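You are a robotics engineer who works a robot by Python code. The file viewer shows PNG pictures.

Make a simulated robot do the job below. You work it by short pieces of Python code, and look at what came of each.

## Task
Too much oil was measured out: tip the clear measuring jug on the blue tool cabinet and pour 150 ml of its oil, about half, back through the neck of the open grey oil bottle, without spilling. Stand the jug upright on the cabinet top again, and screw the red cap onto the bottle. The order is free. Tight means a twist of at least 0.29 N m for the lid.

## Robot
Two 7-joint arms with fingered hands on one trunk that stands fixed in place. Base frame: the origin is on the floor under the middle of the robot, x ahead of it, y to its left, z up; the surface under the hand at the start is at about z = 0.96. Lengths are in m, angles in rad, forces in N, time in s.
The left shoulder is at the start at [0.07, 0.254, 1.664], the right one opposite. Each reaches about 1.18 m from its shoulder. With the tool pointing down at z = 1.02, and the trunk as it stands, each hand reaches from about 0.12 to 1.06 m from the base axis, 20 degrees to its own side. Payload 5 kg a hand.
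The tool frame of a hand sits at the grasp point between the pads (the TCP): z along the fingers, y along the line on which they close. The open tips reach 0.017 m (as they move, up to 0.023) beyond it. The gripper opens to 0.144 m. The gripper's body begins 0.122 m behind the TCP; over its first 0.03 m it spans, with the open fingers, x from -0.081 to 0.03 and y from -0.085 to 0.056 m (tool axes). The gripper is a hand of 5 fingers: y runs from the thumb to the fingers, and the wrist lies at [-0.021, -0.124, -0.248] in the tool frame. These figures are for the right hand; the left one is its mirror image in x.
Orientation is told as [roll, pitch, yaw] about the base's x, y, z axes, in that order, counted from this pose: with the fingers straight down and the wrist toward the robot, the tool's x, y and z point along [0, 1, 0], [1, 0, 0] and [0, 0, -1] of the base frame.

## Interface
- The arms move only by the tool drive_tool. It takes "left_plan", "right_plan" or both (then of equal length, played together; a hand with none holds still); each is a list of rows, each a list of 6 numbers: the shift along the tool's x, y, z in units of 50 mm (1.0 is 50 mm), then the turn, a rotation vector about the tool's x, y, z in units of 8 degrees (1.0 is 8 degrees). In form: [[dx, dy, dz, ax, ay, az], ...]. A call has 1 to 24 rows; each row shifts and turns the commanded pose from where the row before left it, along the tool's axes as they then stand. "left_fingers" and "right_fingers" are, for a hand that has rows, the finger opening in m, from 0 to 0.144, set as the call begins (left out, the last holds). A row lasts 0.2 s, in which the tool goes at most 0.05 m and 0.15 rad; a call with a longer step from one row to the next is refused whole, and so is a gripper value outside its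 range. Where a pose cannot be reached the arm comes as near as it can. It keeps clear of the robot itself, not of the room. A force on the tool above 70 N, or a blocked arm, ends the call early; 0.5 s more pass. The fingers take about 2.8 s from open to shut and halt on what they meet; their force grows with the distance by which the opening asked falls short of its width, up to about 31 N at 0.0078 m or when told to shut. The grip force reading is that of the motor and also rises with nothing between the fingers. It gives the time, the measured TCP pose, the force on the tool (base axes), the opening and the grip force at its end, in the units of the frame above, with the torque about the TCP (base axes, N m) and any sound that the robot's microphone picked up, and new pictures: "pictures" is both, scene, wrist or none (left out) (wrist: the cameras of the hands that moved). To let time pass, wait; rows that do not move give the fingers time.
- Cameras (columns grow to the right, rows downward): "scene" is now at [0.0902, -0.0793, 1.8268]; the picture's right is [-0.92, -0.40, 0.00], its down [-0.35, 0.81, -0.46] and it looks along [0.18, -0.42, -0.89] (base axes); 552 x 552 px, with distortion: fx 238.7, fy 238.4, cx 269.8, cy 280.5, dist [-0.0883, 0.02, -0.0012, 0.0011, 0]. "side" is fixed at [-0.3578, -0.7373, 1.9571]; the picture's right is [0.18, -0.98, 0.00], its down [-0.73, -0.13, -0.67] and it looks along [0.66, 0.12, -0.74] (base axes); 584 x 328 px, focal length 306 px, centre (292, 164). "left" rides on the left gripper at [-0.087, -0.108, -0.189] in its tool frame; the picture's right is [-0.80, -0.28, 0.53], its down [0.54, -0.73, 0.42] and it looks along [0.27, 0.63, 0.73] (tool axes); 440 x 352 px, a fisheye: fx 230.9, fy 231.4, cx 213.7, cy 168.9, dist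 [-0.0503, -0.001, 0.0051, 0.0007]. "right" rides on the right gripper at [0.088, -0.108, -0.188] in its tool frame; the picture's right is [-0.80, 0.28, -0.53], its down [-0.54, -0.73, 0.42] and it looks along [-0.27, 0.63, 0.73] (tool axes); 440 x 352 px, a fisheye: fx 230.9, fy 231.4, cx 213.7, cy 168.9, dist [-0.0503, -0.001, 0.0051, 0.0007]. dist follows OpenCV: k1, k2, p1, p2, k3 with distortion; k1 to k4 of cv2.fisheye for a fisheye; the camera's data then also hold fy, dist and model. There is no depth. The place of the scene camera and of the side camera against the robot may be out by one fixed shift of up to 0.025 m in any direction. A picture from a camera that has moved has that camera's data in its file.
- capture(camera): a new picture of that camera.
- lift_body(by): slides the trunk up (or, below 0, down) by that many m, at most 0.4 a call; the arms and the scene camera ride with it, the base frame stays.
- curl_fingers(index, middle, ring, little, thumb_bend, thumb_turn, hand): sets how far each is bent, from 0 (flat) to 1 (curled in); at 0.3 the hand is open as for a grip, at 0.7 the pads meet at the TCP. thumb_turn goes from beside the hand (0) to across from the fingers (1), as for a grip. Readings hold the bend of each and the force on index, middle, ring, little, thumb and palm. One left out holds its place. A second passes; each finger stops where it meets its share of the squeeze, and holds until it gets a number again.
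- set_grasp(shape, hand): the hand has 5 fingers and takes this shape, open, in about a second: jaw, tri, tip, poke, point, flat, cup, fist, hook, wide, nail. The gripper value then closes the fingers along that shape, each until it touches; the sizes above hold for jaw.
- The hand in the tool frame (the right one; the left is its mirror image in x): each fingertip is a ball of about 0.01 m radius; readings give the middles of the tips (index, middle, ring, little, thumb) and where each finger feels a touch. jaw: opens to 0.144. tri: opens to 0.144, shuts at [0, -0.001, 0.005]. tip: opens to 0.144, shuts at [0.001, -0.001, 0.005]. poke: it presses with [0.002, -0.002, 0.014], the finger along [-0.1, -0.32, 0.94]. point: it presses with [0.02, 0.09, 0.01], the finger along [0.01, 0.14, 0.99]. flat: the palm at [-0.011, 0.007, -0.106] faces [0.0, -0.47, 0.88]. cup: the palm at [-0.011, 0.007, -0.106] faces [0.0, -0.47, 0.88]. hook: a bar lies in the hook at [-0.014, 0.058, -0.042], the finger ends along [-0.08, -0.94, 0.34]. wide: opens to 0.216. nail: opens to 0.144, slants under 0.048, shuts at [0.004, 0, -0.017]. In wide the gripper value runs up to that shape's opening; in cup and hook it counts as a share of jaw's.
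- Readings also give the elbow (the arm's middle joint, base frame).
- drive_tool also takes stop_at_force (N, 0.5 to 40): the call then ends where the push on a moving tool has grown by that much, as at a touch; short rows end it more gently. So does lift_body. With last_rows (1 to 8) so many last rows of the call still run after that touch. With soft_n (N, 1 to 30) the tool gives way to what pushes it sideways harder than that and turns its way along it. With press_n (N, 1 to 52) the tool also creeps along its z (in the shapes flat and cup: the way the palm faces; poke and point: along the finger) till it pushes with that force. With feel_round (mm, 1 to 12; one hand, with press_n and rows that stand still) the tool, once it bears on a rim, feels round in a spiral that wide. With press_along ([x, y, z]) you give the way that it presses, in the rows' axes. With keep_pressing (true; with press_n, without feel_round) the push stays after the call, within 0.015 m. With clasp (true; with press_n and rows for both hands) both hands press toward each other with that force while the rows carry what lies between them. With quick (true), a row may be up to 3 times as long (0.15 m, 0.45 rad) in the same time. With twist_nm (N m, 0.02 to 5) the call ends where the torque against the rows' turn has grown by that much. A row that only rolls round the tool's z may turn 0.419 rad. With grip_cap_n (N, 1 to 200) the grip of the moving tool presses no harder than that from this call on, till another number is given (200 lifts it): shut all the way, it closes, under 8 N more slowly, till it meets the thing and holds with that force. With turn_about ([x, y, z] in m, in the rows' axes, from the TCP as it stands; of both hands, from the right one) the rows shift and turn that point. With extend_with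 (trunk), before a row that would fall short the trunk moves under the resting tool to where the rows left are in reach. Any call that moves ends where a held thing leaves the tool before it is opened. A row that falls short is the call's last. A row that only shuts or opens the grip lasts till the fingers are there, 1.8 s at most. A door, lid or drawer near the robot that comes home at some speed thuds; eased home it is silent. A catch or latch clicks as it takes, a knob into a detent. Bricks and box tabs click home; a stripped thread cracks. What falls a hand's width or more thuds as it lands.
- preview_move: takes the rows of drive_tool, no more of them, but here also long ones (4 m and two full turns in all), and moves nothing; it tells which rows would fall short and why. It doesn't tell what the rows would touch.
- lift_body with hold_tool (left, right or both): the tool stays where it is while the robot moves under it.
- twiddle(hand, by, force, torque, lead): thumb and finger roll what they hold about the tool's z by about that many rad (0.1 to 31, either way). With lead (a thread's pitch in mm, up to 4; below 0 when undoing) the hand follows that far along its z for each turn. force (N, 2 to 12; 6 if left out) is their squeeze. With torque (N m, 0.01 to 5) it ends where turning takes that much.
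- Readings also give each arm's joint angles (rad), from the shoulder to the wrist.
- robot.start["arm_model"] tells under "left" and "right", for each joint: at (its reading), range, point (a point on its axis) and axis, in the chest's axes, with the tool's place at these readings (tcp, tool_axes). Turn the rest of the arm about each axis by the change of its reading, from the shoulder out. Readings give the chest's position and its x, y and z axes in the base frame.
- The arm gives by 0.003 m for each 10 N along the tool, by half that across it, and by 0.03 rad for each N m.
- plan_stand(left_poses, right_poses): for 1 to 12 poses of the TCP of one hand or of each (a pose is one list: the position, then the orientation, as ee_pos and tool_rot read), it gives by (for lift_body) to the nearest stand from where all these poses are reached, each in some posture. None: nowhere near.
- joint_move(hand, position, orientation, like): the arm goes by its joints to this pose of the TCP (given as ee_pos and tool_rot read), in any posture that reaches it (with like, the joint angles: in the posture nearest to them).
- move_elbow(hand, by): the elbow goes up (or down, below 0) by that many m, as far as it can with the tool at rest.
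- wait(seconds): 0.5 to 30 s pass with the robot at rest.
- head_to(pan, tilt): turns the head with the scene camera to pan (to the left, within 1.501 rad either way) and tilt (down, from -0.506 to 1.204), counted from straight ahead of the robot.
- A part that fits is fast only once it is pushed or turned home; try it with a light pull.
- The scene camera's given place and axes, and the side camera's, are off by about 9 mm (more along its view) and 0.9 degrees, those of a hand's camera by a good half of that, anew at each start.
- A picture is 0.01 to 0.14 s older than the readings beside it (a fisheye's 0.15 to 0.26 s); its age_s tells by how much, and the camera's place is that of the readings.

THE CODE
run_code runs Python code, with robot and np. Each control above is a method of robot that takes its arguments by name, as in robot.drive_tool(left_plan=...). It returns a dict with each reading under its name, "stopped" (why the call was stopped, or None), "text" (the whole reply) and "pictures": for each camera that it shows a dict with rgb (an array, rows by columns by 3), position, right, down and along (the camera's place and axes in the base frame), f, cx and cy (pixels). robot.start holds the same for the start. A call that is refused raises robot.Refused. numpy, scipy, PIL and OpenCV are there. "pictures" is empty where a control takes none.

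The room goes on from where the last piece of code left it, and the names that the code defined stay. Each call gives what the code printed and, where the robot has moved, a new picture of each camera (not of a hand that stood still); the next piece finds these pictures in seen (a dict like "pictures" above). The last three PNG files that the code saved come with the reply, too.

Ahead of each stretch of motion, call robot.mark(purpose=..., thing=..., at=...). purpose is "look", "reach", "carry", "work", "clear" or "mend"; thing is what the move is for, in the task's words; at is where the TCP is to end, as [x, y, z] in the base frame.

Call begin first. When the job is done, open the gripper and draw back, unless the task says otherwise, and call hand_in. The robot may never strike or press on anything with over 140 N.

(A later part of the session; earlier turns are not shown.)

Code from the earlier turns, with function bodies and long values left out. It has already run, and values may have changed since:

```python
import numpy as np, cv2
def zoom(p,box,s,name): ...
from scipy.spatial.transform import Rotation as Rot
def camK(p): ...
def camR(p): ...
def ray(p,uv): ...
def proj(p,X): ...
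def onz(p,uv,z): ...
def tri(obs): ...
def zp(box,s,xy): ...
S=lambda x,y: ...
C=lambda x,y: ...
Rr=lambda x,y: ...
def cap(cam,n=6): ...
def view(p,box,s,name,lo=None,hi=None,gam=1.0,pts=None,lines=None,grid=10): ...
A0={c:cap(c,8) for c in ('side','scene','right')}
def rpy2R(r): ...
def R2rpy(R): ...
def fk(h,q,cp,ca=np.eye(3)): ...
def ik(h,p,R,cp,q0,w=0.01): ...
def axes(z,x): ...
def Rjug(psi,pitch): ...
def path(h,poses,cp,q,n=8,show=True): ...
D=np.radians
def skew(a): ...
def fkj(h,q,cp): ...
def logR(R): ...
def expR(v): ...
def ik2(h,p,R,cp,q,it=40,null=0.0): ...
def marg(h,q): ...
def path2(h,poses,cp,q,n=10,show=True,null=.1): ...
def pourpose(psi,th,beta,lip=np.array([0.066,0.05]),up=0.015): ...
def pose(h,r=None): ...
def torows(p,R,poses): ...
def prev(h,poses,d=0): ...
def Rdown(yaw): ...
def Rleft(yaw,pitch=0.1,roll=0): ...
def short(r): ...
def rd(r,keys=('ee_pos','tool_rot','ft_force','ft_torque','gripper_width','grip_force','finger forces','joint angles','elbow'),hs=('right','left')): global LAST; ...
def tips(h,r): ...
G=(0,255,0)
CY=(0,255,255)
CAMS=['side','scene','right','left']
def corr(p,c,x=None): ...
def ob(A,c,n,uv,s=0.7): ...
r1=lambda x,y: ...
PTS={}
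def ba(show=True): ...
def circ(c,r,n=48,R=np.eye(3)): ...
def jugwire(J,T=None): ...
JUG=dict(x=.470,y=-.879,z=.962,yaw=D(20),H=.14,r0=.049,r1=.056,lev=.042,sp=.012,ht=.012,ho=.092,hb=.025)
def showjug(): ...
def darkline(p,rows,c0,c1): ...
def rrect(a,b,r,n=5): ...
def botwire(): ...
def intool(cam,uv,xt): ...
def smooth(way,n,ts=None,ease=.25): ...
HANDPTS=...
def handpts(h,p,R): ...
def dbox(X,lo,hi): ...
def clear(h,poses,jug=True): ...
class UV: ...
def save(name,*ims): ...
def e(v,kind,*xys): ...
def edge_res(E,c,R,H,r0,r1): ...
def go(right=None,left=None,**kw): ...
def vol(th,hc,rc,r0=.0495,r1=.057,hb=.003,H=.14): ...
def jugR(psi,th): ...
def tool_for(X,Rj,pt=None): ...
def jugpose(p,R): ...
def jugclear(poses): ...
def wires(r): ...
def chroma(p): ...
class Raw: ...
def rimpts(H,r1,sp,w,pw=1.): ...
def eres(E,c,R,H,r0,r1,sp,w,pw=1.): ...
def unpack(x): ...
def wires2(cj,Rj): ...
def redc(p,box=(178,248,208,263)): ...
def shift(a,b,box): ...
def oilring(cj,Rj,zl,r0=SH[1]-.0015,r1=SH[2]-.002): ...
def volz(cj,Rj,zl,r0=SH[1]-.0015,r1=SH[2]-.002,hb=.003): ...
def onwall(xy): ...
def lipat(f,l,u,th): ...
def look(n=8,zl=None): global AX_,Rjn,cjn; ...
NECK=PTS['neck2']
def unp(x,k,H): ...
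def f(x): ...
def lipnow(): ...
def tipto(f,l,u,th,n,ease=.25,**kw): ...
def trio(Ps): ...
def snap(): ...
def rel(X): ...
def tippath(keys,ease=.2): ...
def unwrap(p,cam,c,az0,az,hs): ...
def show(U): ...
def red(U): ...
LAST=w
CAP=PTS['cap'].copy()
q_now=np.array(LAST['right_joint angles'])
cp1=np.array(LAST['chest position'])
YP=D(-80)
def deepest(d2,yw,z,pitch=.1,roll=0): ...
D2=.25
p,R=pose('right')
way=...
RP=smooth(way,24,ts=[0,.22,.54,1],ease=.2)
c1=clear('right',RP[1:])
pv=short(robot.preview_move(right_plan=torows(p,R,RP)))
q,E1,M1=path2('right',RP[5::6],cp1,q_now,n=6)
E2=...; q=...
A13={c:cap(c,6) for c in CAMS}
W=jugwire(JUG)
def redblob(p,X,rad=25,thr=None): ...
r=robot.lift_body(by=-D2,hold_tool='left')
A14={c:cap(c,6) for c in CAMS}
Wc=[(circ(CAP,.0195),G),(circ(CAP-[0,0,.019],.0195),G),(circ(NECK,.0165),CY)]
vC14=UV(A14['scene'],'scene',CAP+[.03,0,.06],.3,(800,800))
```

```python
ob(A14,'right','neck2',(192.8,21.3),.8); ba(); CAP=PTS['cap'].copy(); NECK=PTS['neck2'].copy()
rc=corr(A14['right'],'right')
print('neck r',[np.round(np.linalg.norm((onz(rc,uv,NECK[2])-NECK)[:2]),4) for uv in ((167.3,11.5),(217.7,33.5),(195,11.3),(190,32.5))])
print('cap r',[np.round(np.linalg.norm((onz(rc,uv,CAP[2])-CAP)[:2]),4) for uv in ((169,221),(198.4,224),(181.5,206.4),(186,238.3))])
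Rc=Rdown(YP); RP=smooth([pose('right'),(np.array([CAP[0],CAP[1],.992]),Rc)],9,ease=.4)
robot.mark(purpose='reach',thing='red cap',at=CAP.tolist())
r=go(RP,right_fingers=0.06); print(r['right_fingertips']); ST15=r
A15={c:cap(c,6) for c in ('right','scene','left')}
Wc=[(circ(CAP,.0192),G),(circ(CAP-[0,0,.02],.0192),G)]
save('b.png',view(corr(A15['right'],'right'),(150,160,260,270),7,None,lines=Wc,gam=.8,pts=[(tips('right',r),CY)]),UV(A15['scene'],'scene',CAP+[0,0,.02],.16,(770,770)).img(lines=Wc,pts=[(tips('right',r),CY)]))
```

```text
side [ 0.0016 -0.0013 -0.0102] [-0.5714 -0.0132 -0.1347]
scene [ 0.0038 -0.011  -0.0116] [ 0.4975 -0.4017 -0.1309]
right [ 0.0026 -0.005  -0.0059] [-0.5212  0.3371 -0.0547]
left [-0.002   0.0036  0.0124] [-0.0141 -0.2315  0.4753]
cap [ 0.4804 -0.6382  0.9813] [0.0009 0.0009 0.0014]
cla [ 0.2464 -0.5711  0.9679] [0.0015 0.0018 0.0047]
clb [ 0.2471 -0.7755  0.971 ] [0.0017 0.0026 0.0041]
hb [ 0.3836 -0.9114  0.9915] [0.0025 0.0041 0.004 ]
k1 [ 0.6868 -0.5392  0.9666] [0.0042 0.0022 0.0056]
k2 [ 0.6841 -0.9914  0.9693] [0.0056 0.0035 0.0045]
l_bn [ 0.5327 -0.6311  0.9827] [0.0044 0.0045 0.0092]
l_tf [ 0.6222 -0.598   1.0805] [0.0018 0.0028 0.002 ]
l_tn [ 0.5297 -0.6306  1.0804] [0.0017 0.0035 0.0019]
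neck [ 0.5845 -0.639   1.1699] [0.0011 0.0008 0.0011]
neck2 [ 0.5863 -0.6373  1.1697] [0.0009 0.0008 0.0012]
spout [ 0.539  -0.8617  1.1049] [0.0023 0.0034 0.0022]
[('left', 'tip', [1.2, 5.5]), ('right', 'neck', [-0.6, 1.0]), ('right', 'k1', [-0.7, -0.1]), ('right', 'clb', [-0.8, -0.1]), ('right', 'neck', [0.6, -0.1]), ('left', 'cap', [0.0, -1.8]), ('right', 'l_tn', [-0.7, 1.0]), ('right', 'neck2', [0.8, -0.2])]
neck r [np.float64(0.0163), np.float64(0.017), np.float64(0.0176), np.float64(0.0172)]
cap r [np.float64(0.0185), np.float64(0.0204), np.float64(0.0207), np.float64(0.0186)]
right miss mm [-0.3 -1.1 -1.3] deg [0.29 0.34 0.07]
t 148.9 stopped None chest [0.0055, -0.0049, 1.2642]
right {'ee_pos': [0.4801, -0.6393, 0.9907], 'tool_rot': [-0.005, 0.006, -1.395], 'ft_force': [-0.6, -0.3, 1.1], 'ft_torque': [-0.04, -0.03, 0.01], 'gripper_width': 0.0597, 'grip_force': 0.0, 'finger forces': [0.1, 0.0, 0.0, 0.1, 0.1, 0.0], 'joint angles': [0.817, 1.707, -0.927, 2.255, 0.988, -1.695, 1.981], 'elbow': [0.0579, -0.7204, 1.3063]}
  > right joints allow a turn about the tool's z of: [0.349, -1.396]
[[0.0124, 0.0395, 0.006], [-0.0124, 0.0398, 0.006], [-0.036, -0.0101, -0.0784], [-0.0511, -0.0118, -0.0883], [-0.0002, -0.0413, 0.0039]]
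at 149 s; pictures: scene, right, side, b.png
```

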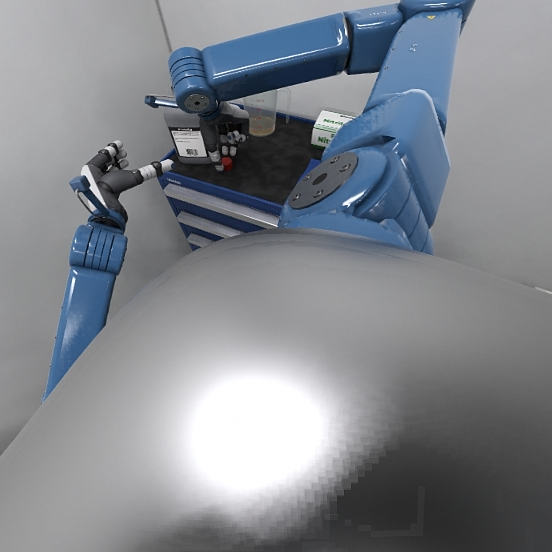

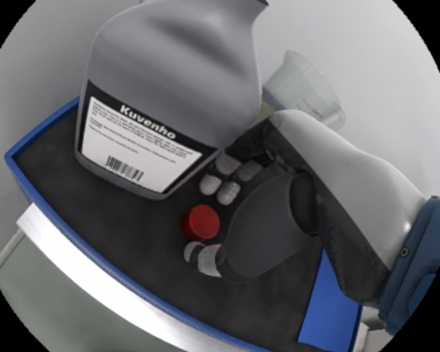

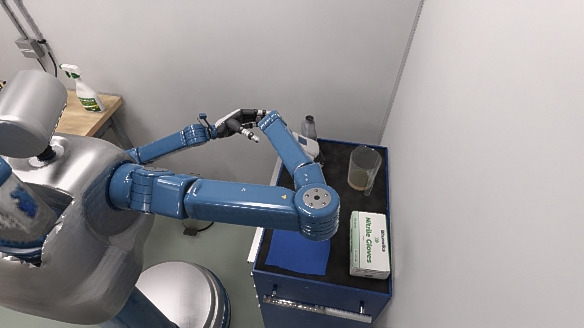

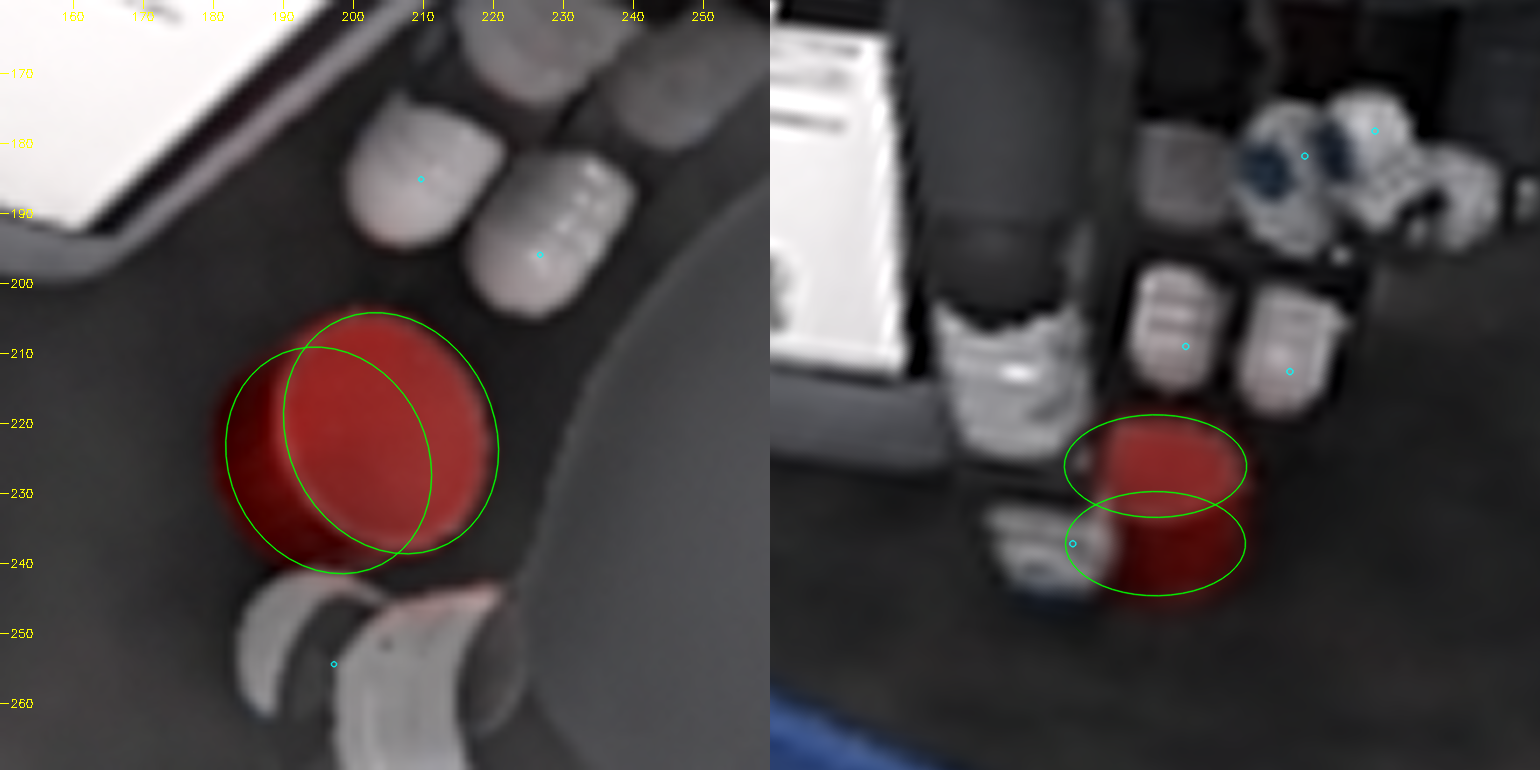

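```python
robot.mark(purpose='reach',thing='red cap',at=[.481,-.638,.9802])
r=go(smooth([pose('right'),(np.array([.481,-.638,.9802]),Rc)],4,ease=.4))
r=robot.drive_tool(right_plan=[[0]*6]*3,right_fingers=0.0,grip_cap_n=18); rd(r,hs=['right']); print(r['right_fingertips'],r.get('right_touch'),r['right_mean force']); ST16=r
A16={c:cap(c,6) for c in ('right','scene','left')}
save('b.png',view(corr(A16['right'],'right'),(150,160,260,270),7,None,lines=Wc,gam=.8,pts=[(tips('right',r),CY)]),UV(A16['scene'],'scene',CAP+[0,0,.02],.16,(770,770)).img(lines=Wc,pts=[(tips('right',r),CY)]))
```

```text
right miss mm [1.1 0.1 0.1] deg [ 0.15 -0.21 -0.04]
t 150.3 stopped None chest [0.0055, -0.0049, 1.2642]
right {'ee_pos': [0.4821, -0.6379, 0.9803], 'tool_rot': [0.004, 0.002, -1.397], 'ft_force': [0.4, -0.4, 0.1], 'ft_torque': [-0.04, 0.02, -0.02], 'gripper_width': 0.0596, 'grip_force': 0.1, 'finger forces': [0.0, 0.1, 0.1, 0.1, 0.1, 0.0], 'joint angles': [0.803, 1.707, -0.944, 2.26, 0.963, -1.672, 2.005], 'elbow': [0.0574, -0.7232, 1.3029]}
  > right joints allow a turn about the tool's z of: [0.349, -1.396]
t 152.6 stopped None chest [0.0055, -0.0049, 1.2642]
right {'ee_pos': [0.482, -0.6379, 0.9803], 'tool_rot': [0.004, 0.002, -1.397], 'ft_force': [0.7, -0.3, 0.6], 'ft_torque': [-0.02, 0.0, -0.01], 'gripper_width': 0.0293, 'grip_force': 15.1, 'finger forces': [6.1, 5.8, 0.0, 0.0, 13.9, 0.0], 'joint angles': [0.803, 1.707, -0.944, 2.26, 0.963, -1.672, 2.005], 'elbow': [0.0574, -0.7232, 1.3029]}
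[[0.0132, 0.0203, 0.0061], [-0.0126, 0.0246, 0.0049], [-0.0346, -0.0095, -0.0902], [-0.0511, -0.0081, -0.0981], [0.0, -0.0294, 0.0039]] [[0.0077, 0.0155, 0.0062], [-0.0087, 0.0169, 0.0053], None, None, [-0.0016, -0.021, 0.0036]] [0.05, -0.06, -0.01]
at 153 s; pictures: scene, right, side, b.png
```

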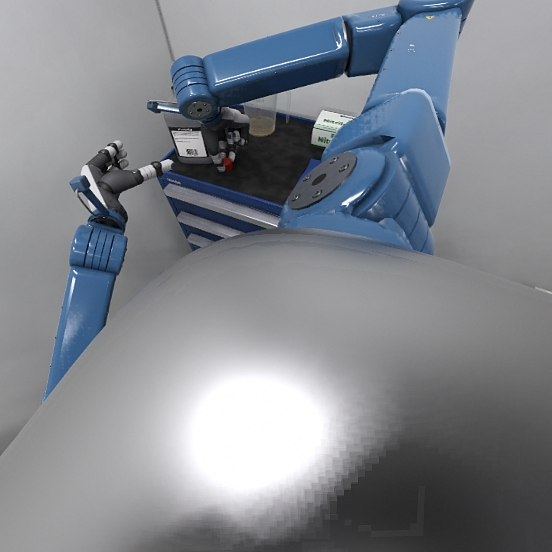

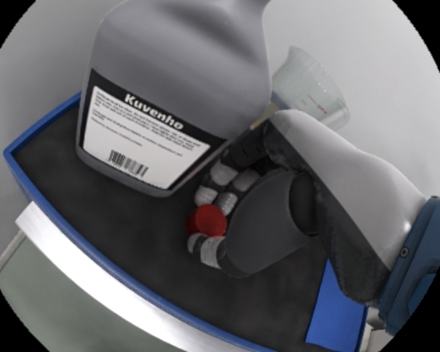

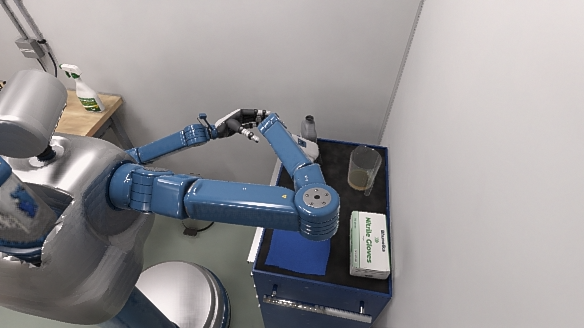

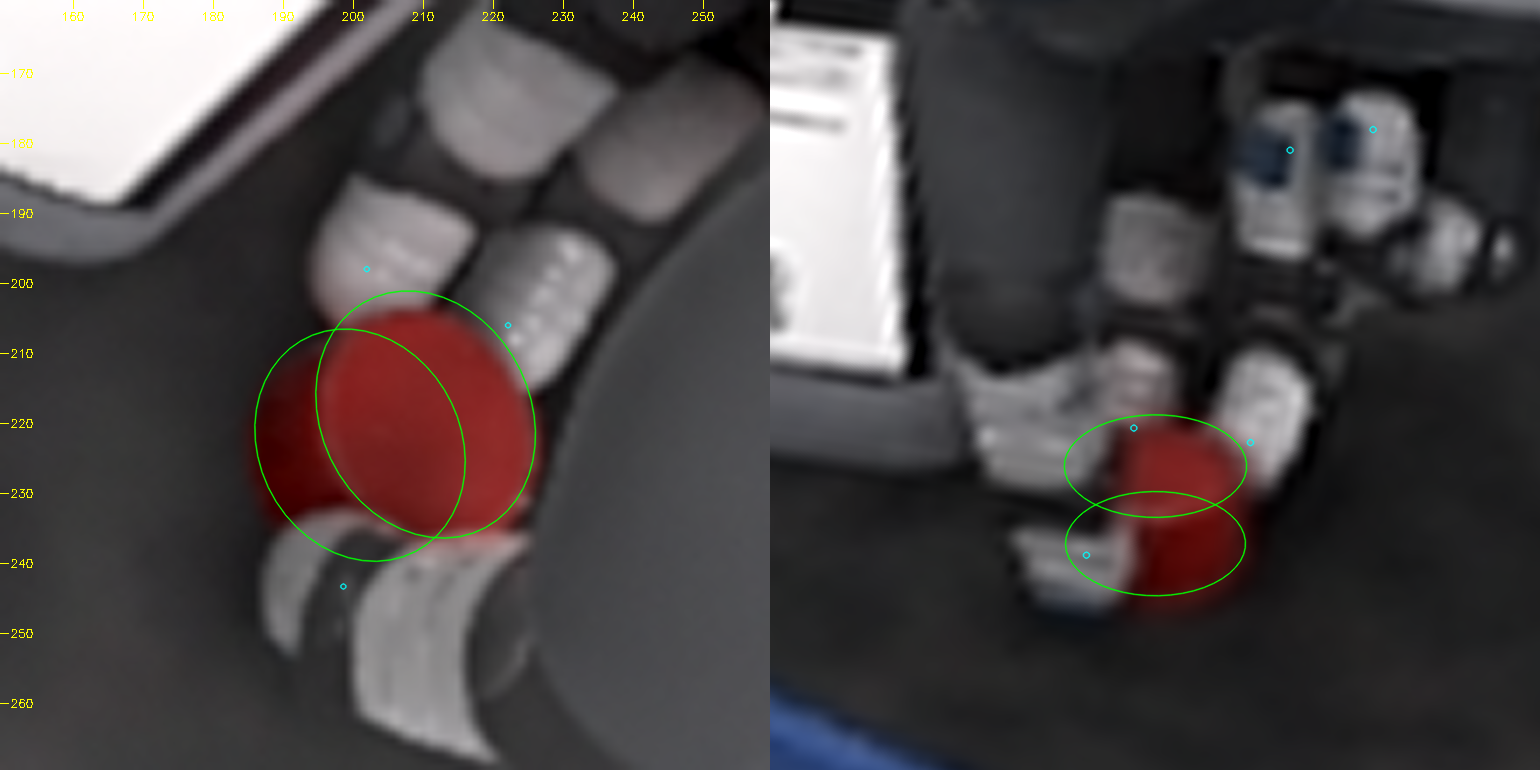

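```python
OPENPTS=HANDPTS.copy()
TRI=np.array([[.013,.02,.006,.011],[-.013,.025,.005,.011],[0,-.029,.004,.012],[-.002,-.001,.008,.021],[.012,.05,-.045,.013],[-.014,.07,-.045,.013],[-.04,.04,-.05,.013],[-.06,.03,-.06,.013],[0,-.052,-.03,.014],[0,-.052,-.073,.02],[0,-.04,-.105,.024],[.015,.045,-.105,.02],[-.062,.04,-.11,.02],[-.055,-.04,-.165,.027],[.005,-.04,-.16,.027],[-.021,-.124,-.248,.06],[.088,-.108,-.188,.025]])
LEFTP=OPENPTS.copy(); LEFTP[:4,1]+=.004; LEFTP[4,1]-=.004; LEFTP[5:8,1]+=.003; LEFTP[:,0]*=-1
def botdist(X,yaw=D(23)):
    Y=(X-NECK)@Rot.from_euler('z',yaw).as_matrix()
    return np.min([dbox(Y,[-a+rr,-b+rr,-.3],[a-rr,b-rr,h-rr])-rr for a,b,h,rr in((.017,.017,0,0),(.028,.024,-.015,.005),(.042,.028,-.028,.01),(.059,.031,-.045,.012))],0)
CAPT=np.array([-.0025,-.001,0])
Y1=D(65); p,R=pose('right')
def captool(X,yaw): R_=Rdown(yaw); return np.array(X)-R_@CAPT,R_
way=[(p,R),(p+[-.02,0,.085],Rdown(D(-58))),(np.array([.475,-.638,1.205]),Rdown(D(-5))),captool(NECK+[0,0,.038],Y1)]
RP=smooth(way,24,ts=[0,.22,.56,1],ease=.16)
LG=(np.array([NECK[0]+.002,-.642,1.08]),Rleft(D(-4),.1)); pl_=pose('left')
LP=[pl_]*9+smooth([pl_,(np.array([.591,-.56,1.085]),LG[1]),LG],15,ts=[0,.58,1],ease=.3)
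db=[];dl=[];dd_=[]
for (a,Ra),(b,Rb) in zip(RP,LP):
    X=TRI[:,:3]@Ra.T+a; Y=LEFTP[:,:3]@Rb.T+b
    db.append((botdist(X)-TRI[:,3]).min()); dl.append((botdist(Y)-LEFTP[:,3]).min()); dd_.append((np.linalg.norm(X[:,None]-Y[None],axis=2)-TRI[:,3][:,None]-LEFTP[:,3][None]).min())
print(np.round(db,3),np.round(dl,3),np.round(dd_,3),sep='\n')
rr,lr=np.array(torows(p,R,RP)),np.array(torows(*pl_,LP)); print(np.linalg.norm(rr[:,3:],axis=1).max()*D(8),np.linalg.norm(rr[:,:3],axis=1).max(),np.linalg.norm(lr[:,:3],axis=1).max())
print(robot.preview_move(right_plan=rr.tolist(),left_plan=lr.tolist())['text'][:260])
cp=np.array(LAST['chest position']); path2('right',RP[5::6],cp,np.array(LAST['right_joint angles']),n=6); path2('left',LP[14::3],cp,np.array(LAST['left_joint angles']),n=4)
```

```text
[0.014 0.015 0.017 0.02  0.027 0.024 0.021 0.027 0.026 0.037 0.051 0.06  0.063 0.061 0.053 0.045 0.036 0.028 0.022 0.015 0.01  0.009 0.009 0.009]
[0.133 0.133 0.133 0.133 0.133 0.133 0.133 0.133 0.133 0.13  0.123 0.111 0.097 0.081 0.065 0.051 0.039 0.031 0.024 0.016 0.011 0.007 0.006 0.006]
[0.081 0.082 0.086 0.095 0.108 0.124 0.145 0.153 0.166 0.173 0.173 0.17  0.161 0.146 0.132 0.12  0.111 0.103 0.097 0.096 0.1   0.102 0.098 0.096]
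0.14153790205924097 0.5258580407272064 0.3855223519794225
every row is in reach
left fingertips at the last pose, as now bent (base frame): [[0.667, -0.654, 1.088], [0.669, -0.652, 1.063], [0.67, -0.644, 1.041], [0.669, -0.615, 1.022], [0.504, -0.639, 1.08]]
right fingertips at the last pose, as now bent (base frame)
[ 0.84  1.92 -0.87  2.33  1.09 -1.42  1.62] err 0.000 marg 0.18 elbow [-0.02 -0.7   1.37] wrist [ 0.38 -0.54  1.31]
[ 1.05  2.04 -0.79  2.14  1.62 -1.13  0.52] err 0.000 marg 0.19 elbow [-0.08 -0.68  1.38] wrist [ 0.34 -0.62  1.45]
[ 1.17  1.79 -0.83  1.8   2.04 -1.31 -0.47] err 0.000 marg 0.42 elbow [ 0.01 -0.72  1.32] wrist [ 0.42 -0.72  1.46]
[ 1.25  1.42 -0.75  1.44  2.04 -1.74 -0.97] err 0.000 marg 0.27 elbow [ 0.17 -0.71  1.26] wrist [ 0.55 -0.76  1.46]
[ 0.76 -0.16 -1.19  1.62 -0.06 -0.65  2.2 ] err 0.000 marg 0.24 elbow [0.39 0.14 0.94] wrist [ 0.48 -0.25  1.09]
[ 0.79 -0.27 -1.21  1.46 -0.11 -0.6   2.26] err 0.000 marg 0.13 elbow [0.39 0.1  0.96] wrist [ 0.48 -0.31  1.09]
[ 0.82 -0.37 -1.24  1.3  -0.18 -0.56  2.34] err 0.000 marg 0.03 elbow [0.39 0.05 0.99] wrist [ 0.48 -0.36  1.08]
[ 0.87 -0.4  -1.29  1.24 -0.22 -0.55  2.45] err 0.000 marg 0.00 elbow [0.4  0.04 1.  ] wrist [ 0.48 -0.38  1.08]
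at 153 s; pictures: scene, side
```

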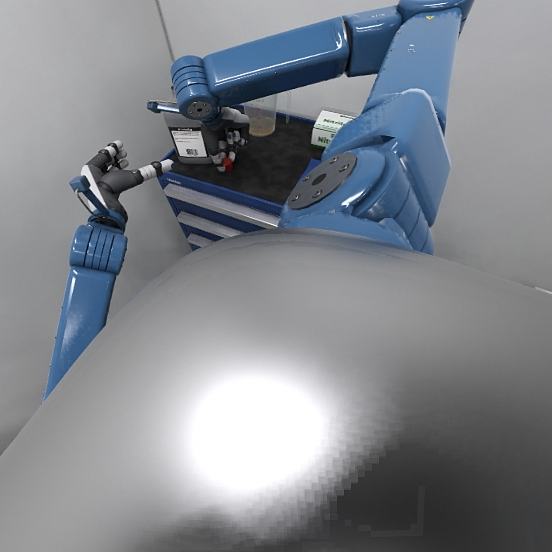

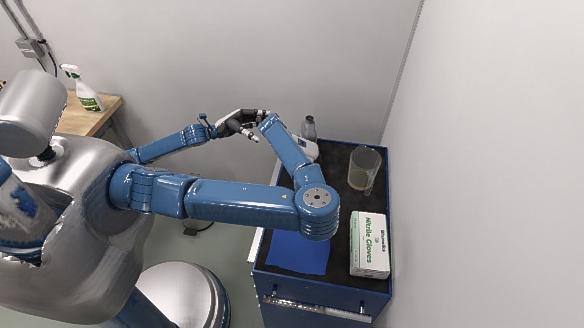

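```python
way=[(p,R),(p+[-.02,0,.09],Rdown(D(-58))),(np.array([.475,-.638,1.218]),Rdown(D(-5))),captool(NECK+[0,0,.04],Y1)]
RP=smooth(way,24,ts=[0,.22,.56,1],ease=.16)
robot.mark(purpose='carry',thing='red cap',at=RP[-1][0].tolist())
r=go(RP,LP); ST17=r; print(r['right_fingertips'],r.get('right_touch'))
A17={c:cap(c,6) for c in CAMS}
def capwire(r):
    p,R=pose('right',r); c=p+R@CAPT; return [(circ(c,.0195,R=R),G),(circ(c+R[:,2]*.02,.0195,R=R),G),(circ(NECK,.0168),CY)]
W=capwire(r)
save('a.png',UV(A17['left'],'left',NECK-[0,0,.03],.24,(800,800)).img(lines=W,pts=[(tips('left',r),CY)]),view(corr(A17['right'],'right'),(110,140,270,300),5,None,lines=W,gam=.8))
save('b.png',UV(A17['scene'],'scene',NECK-[0,0,.04],.3,(700,700)).img(lines=W),UV(A17['side'],'side',NECK-[0,0,.04],.3,(700,700)).img(lines=W))
```

```text
right miss mm [-0.3  0.9  1.2] deg [-0.05  0.02  0.15]
left miss mm [-0.5 -1.3 -0.1] deg [-0.04  0.12 -0.35]
t 159.0 stopped None chest [0.0053, -0.0074, 1.2648]
right {'ee_pos': [0.5841, -0.6345, 1.2109], 'tool_rot': [0.0, 0.001, 1.137], 'ft_force': [-0.4, -0.8, 0.3], 'ft_torque': [0.05, 0.0, -0.04], 'gripper_width': 0.0294, 'grip_force': 17.9, 'finger forces': [9.5, 8.5, 0.1, 0.0, 17.1, 0.1], 'joint angles': [1.229, 1.422, -0.716, 1.475, 2.039, -1.737, -0.939], 'elbow': [0.163, -0.7127, 1.2583]}
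left {'ee_pos': [0.5878, -0.6433, 1.0799], 'tool_rot': [-1.472, 0.002, -0.076], 'ft_force': [0.0, -0.1, 0.0], 'ft_torque': [-0.02, 0.01, -0.01], 'gripper_width': 0.1437, 'grip_force': 0.1, 'finger forces': [0.1, 0.0, 0.0, 0.1, 0.1, 0.0], 'joint angles': [1.052, -0.372, -1.461, 1.241, -0.253, -0.586, 2.768], 'elbow': [0.4371, 0.0512, 1.054]}
  > left joints allow a turn about the tool's z of: [0.0, -0.873]
  > right joints allow a turn about the tool's z of: [2.269, -0.524]
[[0.0124, 0.0199, 0.0065], [-0.0127, 0.0225, 0.0051], [-0.0349, -0.007, -0.0935], [-0.0529, -0.0078, -0.1001], [0.0014, -0.0294, 0.0034]] [[0.0071, 0.0153, 0.0058], [-0.0109, 0.0154, 0.0053], None, None, [0.0006, -0.0211, 0.0032]]
at 159 s; pictures: scene, right, left, side, a.png, b.png
```

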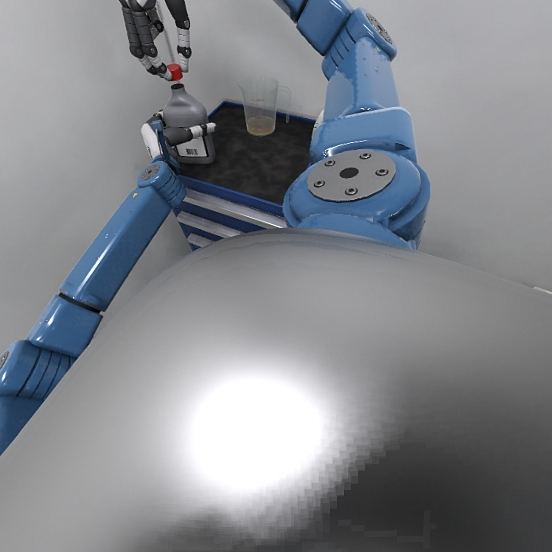

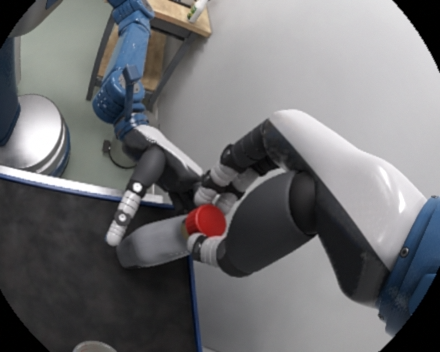

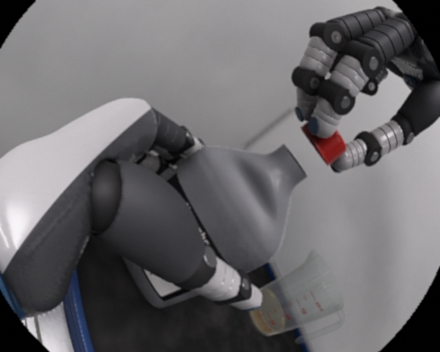

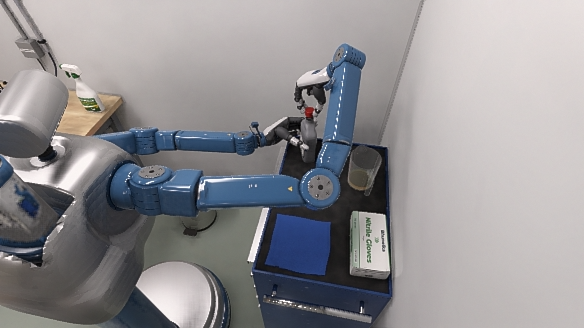

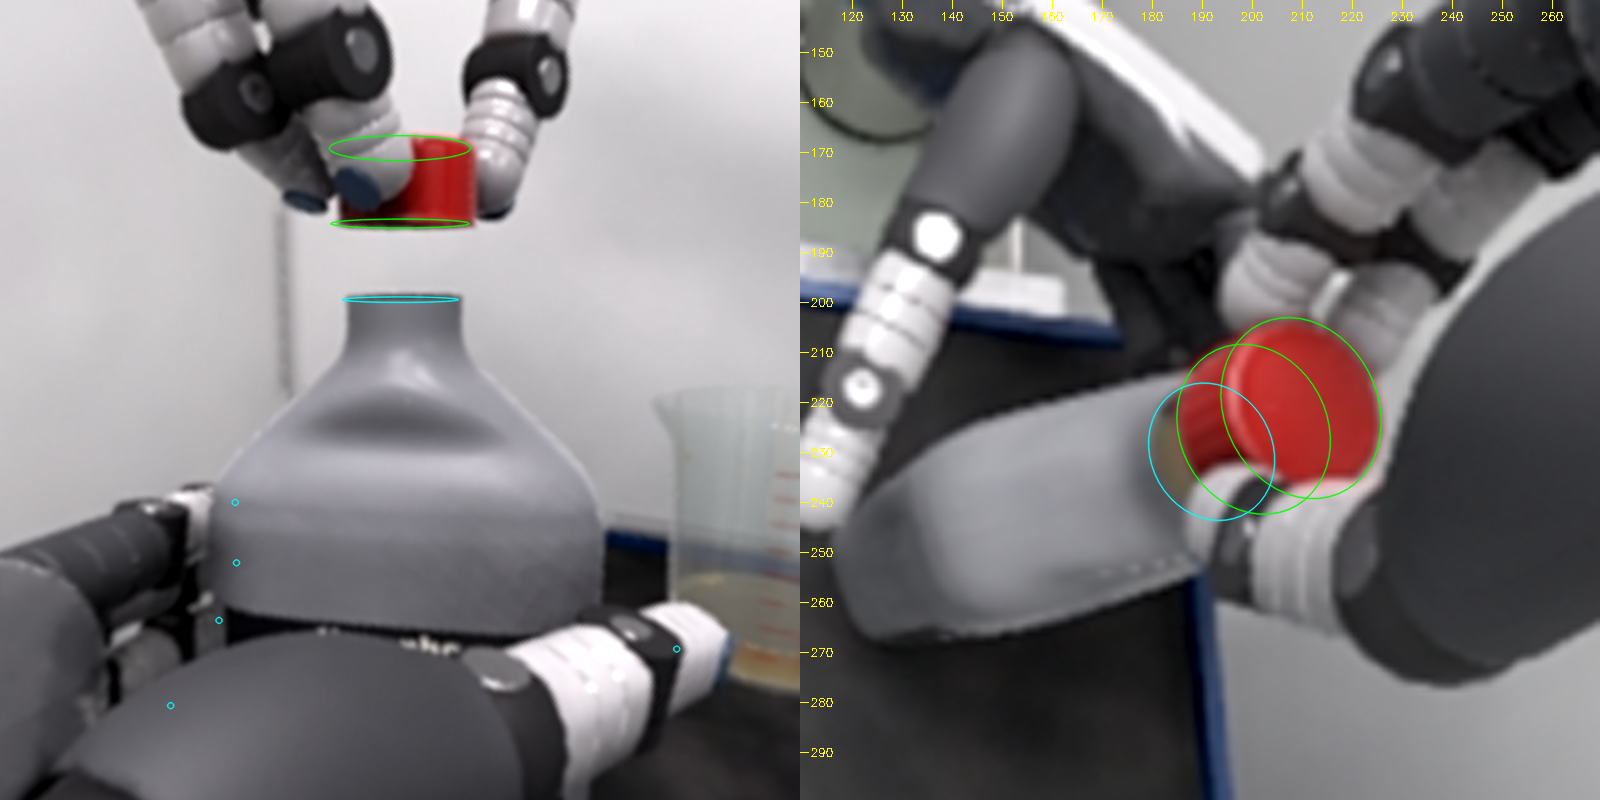

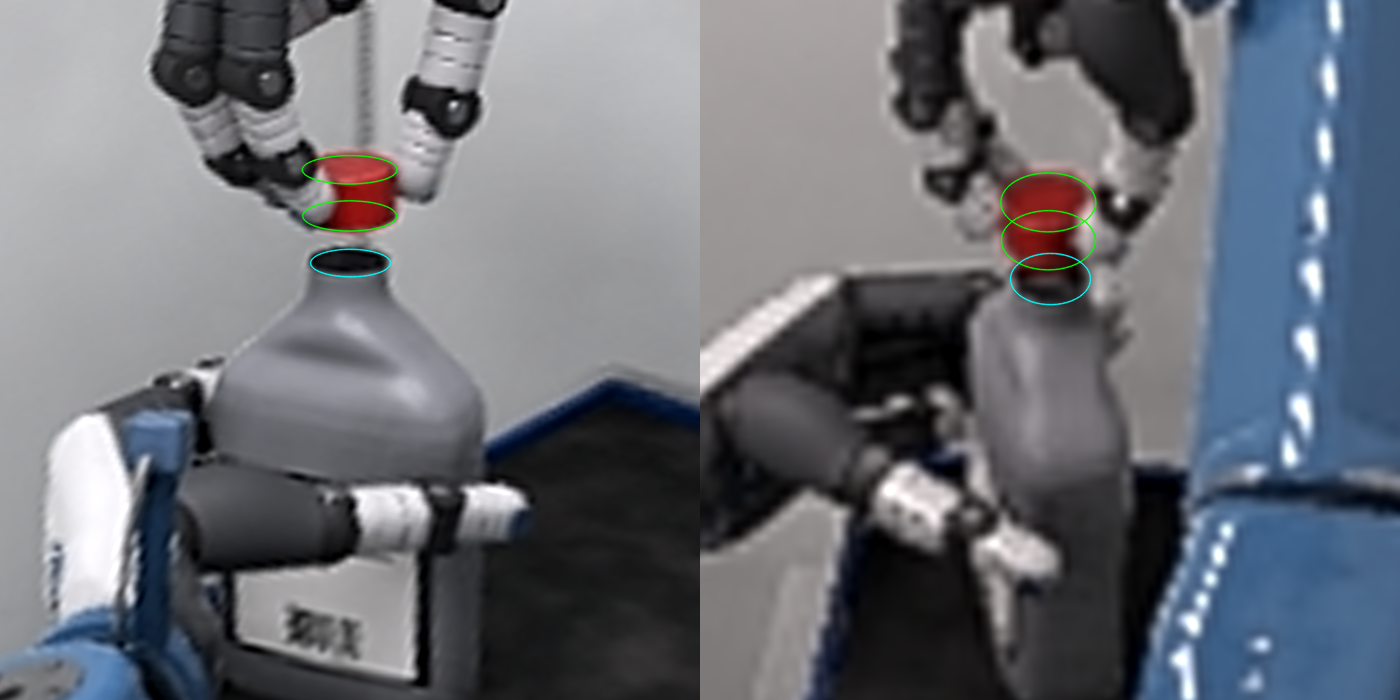

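```python
robot.mark(purpose='reach',thing='grey oil bottle',at=list(LAST['left_ee_pos']))
r=robot.drive_tool(left_plan=[[0]*6]*4,left_fingers=0.0,grip_cap_n=16); rd(r); print(r['left_fingertips'],r.get('left_touch'),r['left_mean force']); ST18=r
A18={c:cap(c,8) for c in CAMS}; W=capwire(r)
uL=UV(A18['left'],'left',NECK+[0,0,.012],.1,(800,800)); uC=UV(A18['scene'],'scene',NECK+[0,0,.012],.12,(700,700)); uS=UV(A18['side'],'side',NECK+[0,0,.012],.14,(700,700))
save('a.png',uL.img(lines=W),view(corr(A18['right'],'right'),(160,180,240,260),10,None,lines=W,gam=.8))
save('b.png',uC.img(lines=W),uS.img(lines=W))
ia=UV(A17['left'],'left',NECK-[0,0,.03],.24,(700,700)).img(); ib=UV(A18['left'],'left',NECK-[0,0,.03],.24,(700,700)).img(); mix=ib.copy(); mix[...,0]=ia.mean(2); mix[...,1]=mix[...,2]=ib.mean(2)
save('c.png',mix,view(A18['right'],(95,130,235,270),5,None,gam=.8))
```

```text
t 161.5 stopped None chest [0.0051, -0.0072, 1.2647]
right {'ee_pos': [0.584, -0.6344, 1.2105], 'tool_rot': [0.0, 0.007, 1.134], 'ft_force': [0.3, -0.1, 0.1], 'ft_torque': [0.02, 0.0, -0.01], 'gripper_width': 0.0291, 'grip_force': 17.6, 'finger forces': [9.7, 9.9, 0.0, 0.0, 18.7, 0.1], 'joint angles': [1.229, 1.422, -0.716, 1.475, 2.033, -1.738, -0.935], 'elbow': [0.1645, -0.7126, 1.2563]}
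left {'ee_pos': [0.5864, -0.6433, 1.0801], 'tool_rot': [-1.472, 0.0, -0.077], 'ft_force': [-0.4, -0.1, -0.4], 'ft_torque': [0.0, -0.04, 0.0], 'gripper_width': 0.108, 'grip_force': 15.4, 'finger forces': [6.7, 3.4, 2.0, 0.0, 13.3, 0.1], 'joint angles': [1.052, -0.372, -1.461, 1.243, -0.255, -0.586, 2.77], 'elbow': [0.4385, 0.0523, 1.0569]}
[[-0.0075, 0.0614, 0.0062], [0.016, 0.0541, 0.0059], [0.0385, 0.0621, 0.0], [0.061, 0.0783, -0.0263], [0.0012, -0.0672, 0.0051]] [[-0.0098, 0.058, -0.0149], [0.0156, 0.0495, -0.0012], [0.0395, 0.0584, -0.0103], None, [-0.0009, -0.0591, 0.0019]] [-0.03, 0.03, 0.14]
at 162 s; pictures: scene, left, side, a.png, b.png, c.png
```

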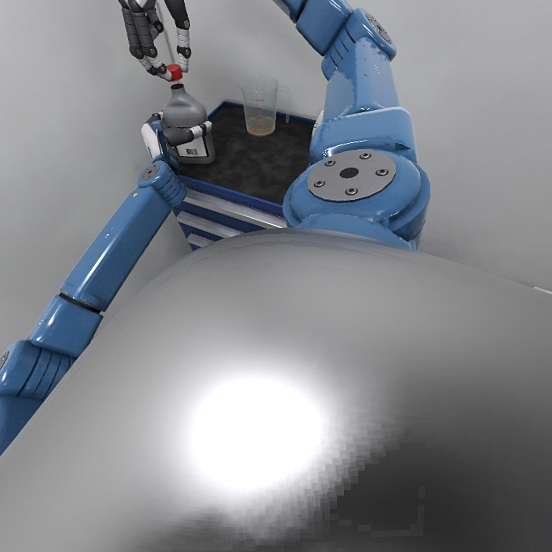

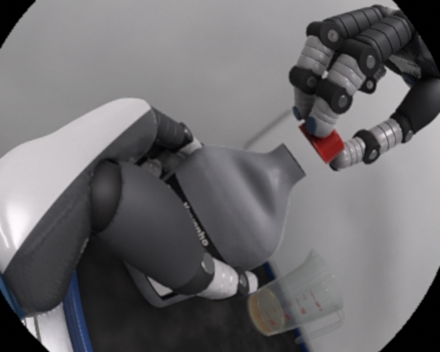

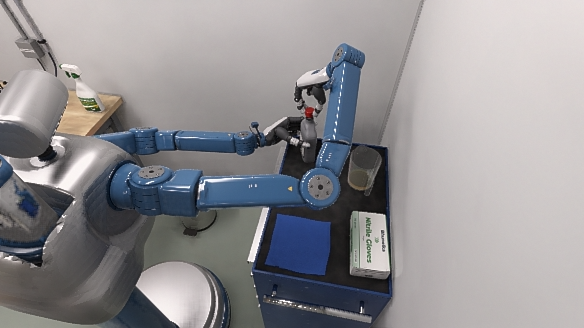

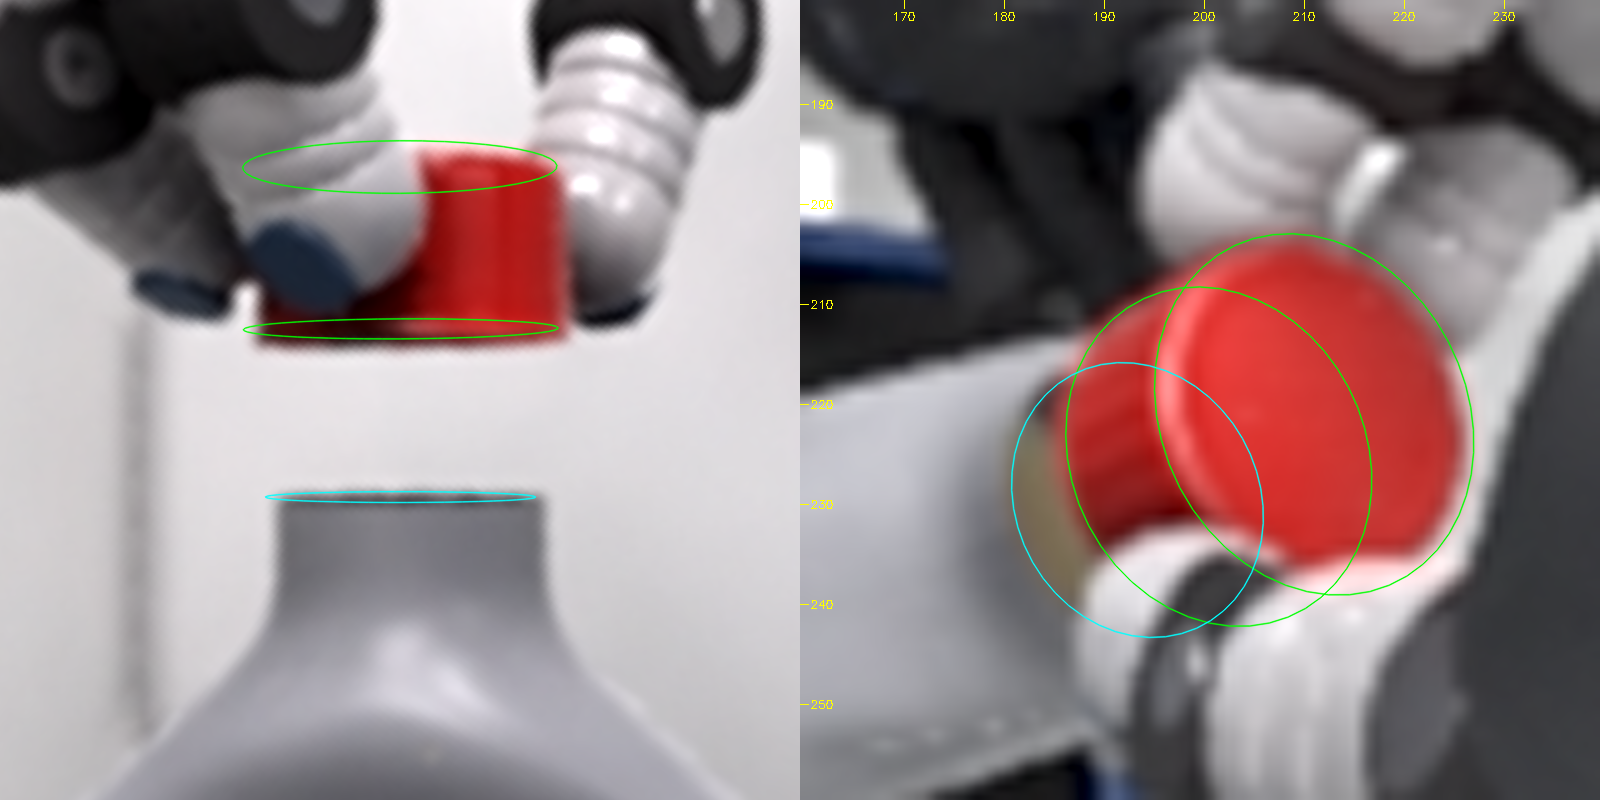

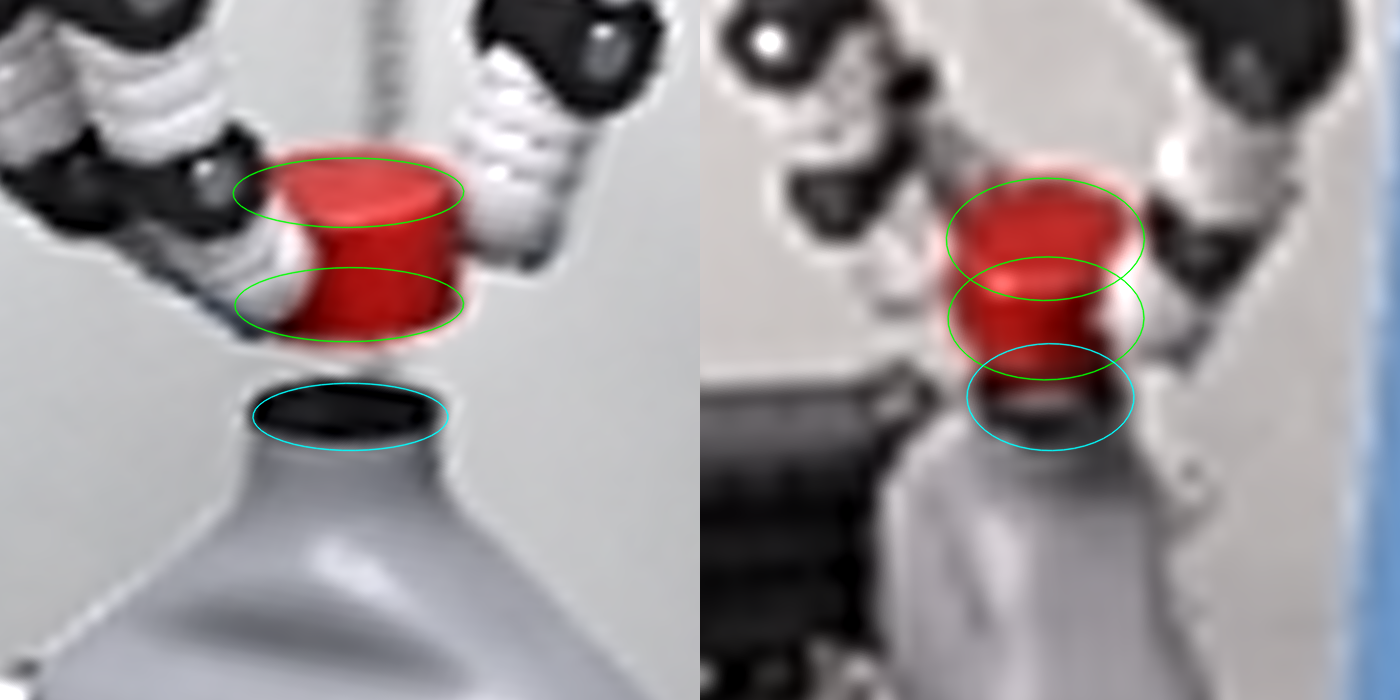

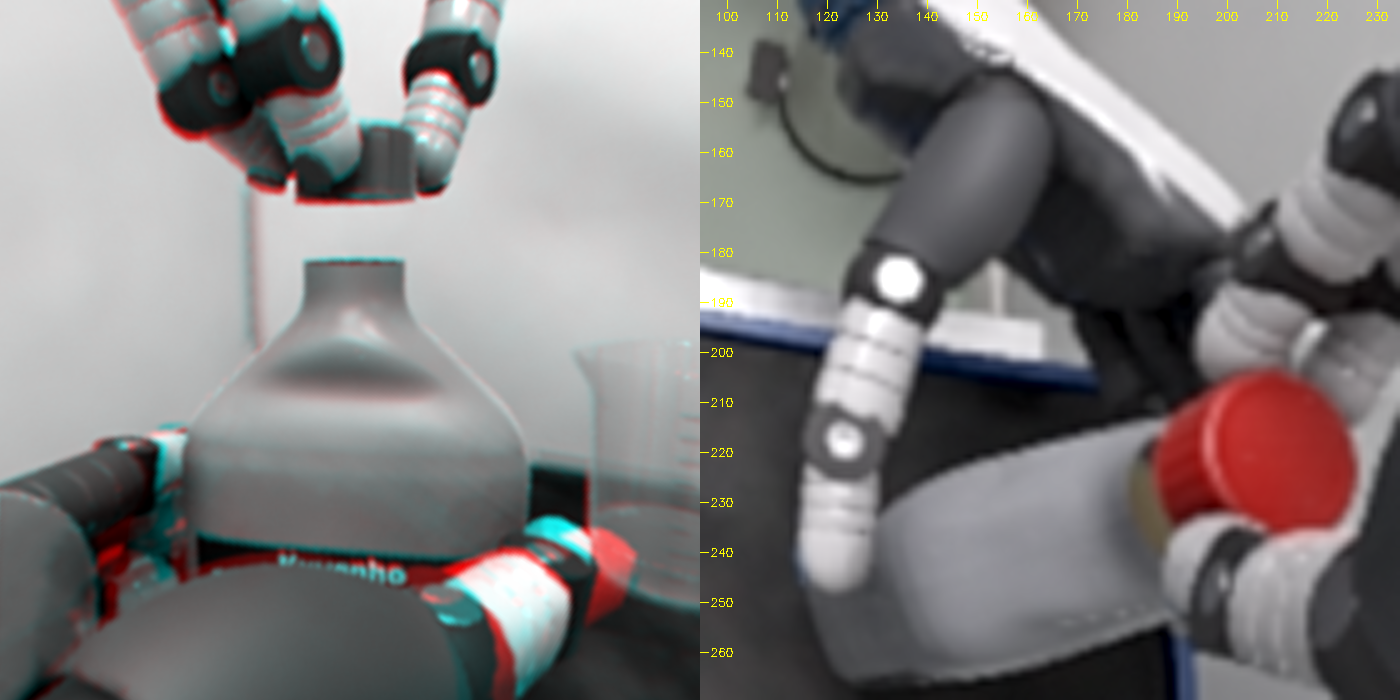

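```python
p,R=pose('right'); Rt=Rdown(Y1); tgt=p+[0,-.0007,0]
dz=np.cumsum([.002,.004,.004,.004,.003]+[.0015]*14)
RP=[(p+(tgt-p)*min(1,(i+1)/3)-[0,0,z],Rt) for i,z in enumerate(dz)]
robot.mark(purpose='carry',thing='red cap',at=(tgt-[0,0,.03]).tolist())
r=go(RP,stop_at_force=4); print(r['right_fingertips'],r.get('right_touch'),r['left_ft_force'])
def lookcap(n=6):
    global AC
    AC={c:cap(c,n) for c in ('left','right','scene')}; W=[(circ(NECK,.0168),CY)]
    save('a.png',UV(AC['left'],'left',NECK,.1,(700,600)).img(lines=W),UV(AC['scene'],'scene',NECK,.12,(500,600)).img(),view(AC['right'],(175,190,235,250),10,None,gam=.8)); return AC
A19=lookcap()
```

```text
right miss mm [ 0.9  0.9 30.7] deg [ 0.01 -0.26 -0.03]
t 162.9 stopped stopped in row 4 (right hand): the force on the tool changed by as much as was asked; the commanded pose now lies on the row's line, as far along as the tool got chest [0.0052, -0.0071, 1.2647]
right {'ee_pos': [0.5849, -0.6342, 1.2032], 'tool_rot': [-0.004, -0.002, 1.134], 'ft_force': [0.3, 1.3, 0.9], 'ft_torque': [0.01, 0.02, 0.0], 'gripper_width': 0.0296, 'grip_force': 18.1, 'finger forces': [10.1, 10.1, 0.1, 0.0, 18.9, 0.1], 'joint angles': [1.21, 1.433, -0.716, 1.482, 2.046, -1.716, -0.949], 'elbow': [0.162, -0.7126, 1.2597]}
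  > right joints allow a turn about the tool's z of: [2.269, -0.524]
  > stopped in row 4 (right hand): the force on the tool changed by as much as was asked; the commanded pose now lies on the row's line, as far along as the tool got
[[0.0124, 0.0199, 0.0065], [-0.0127, 0.0225, 0.0051], [-0.0349, -0.007, -0.0935], [-0.0529, -0.0078, -0.1001], [0.0001, -0.0291, 0.0044]] [[0.0071, 0.0152, 0.005], [-0.0101, 0.0166, 0.0055], None, None, [-0.0008, -0.0211, 0.0027]] [0.4, 0.5, -0.5]
at 163 s; pictures: scene, right, side, a.png
```

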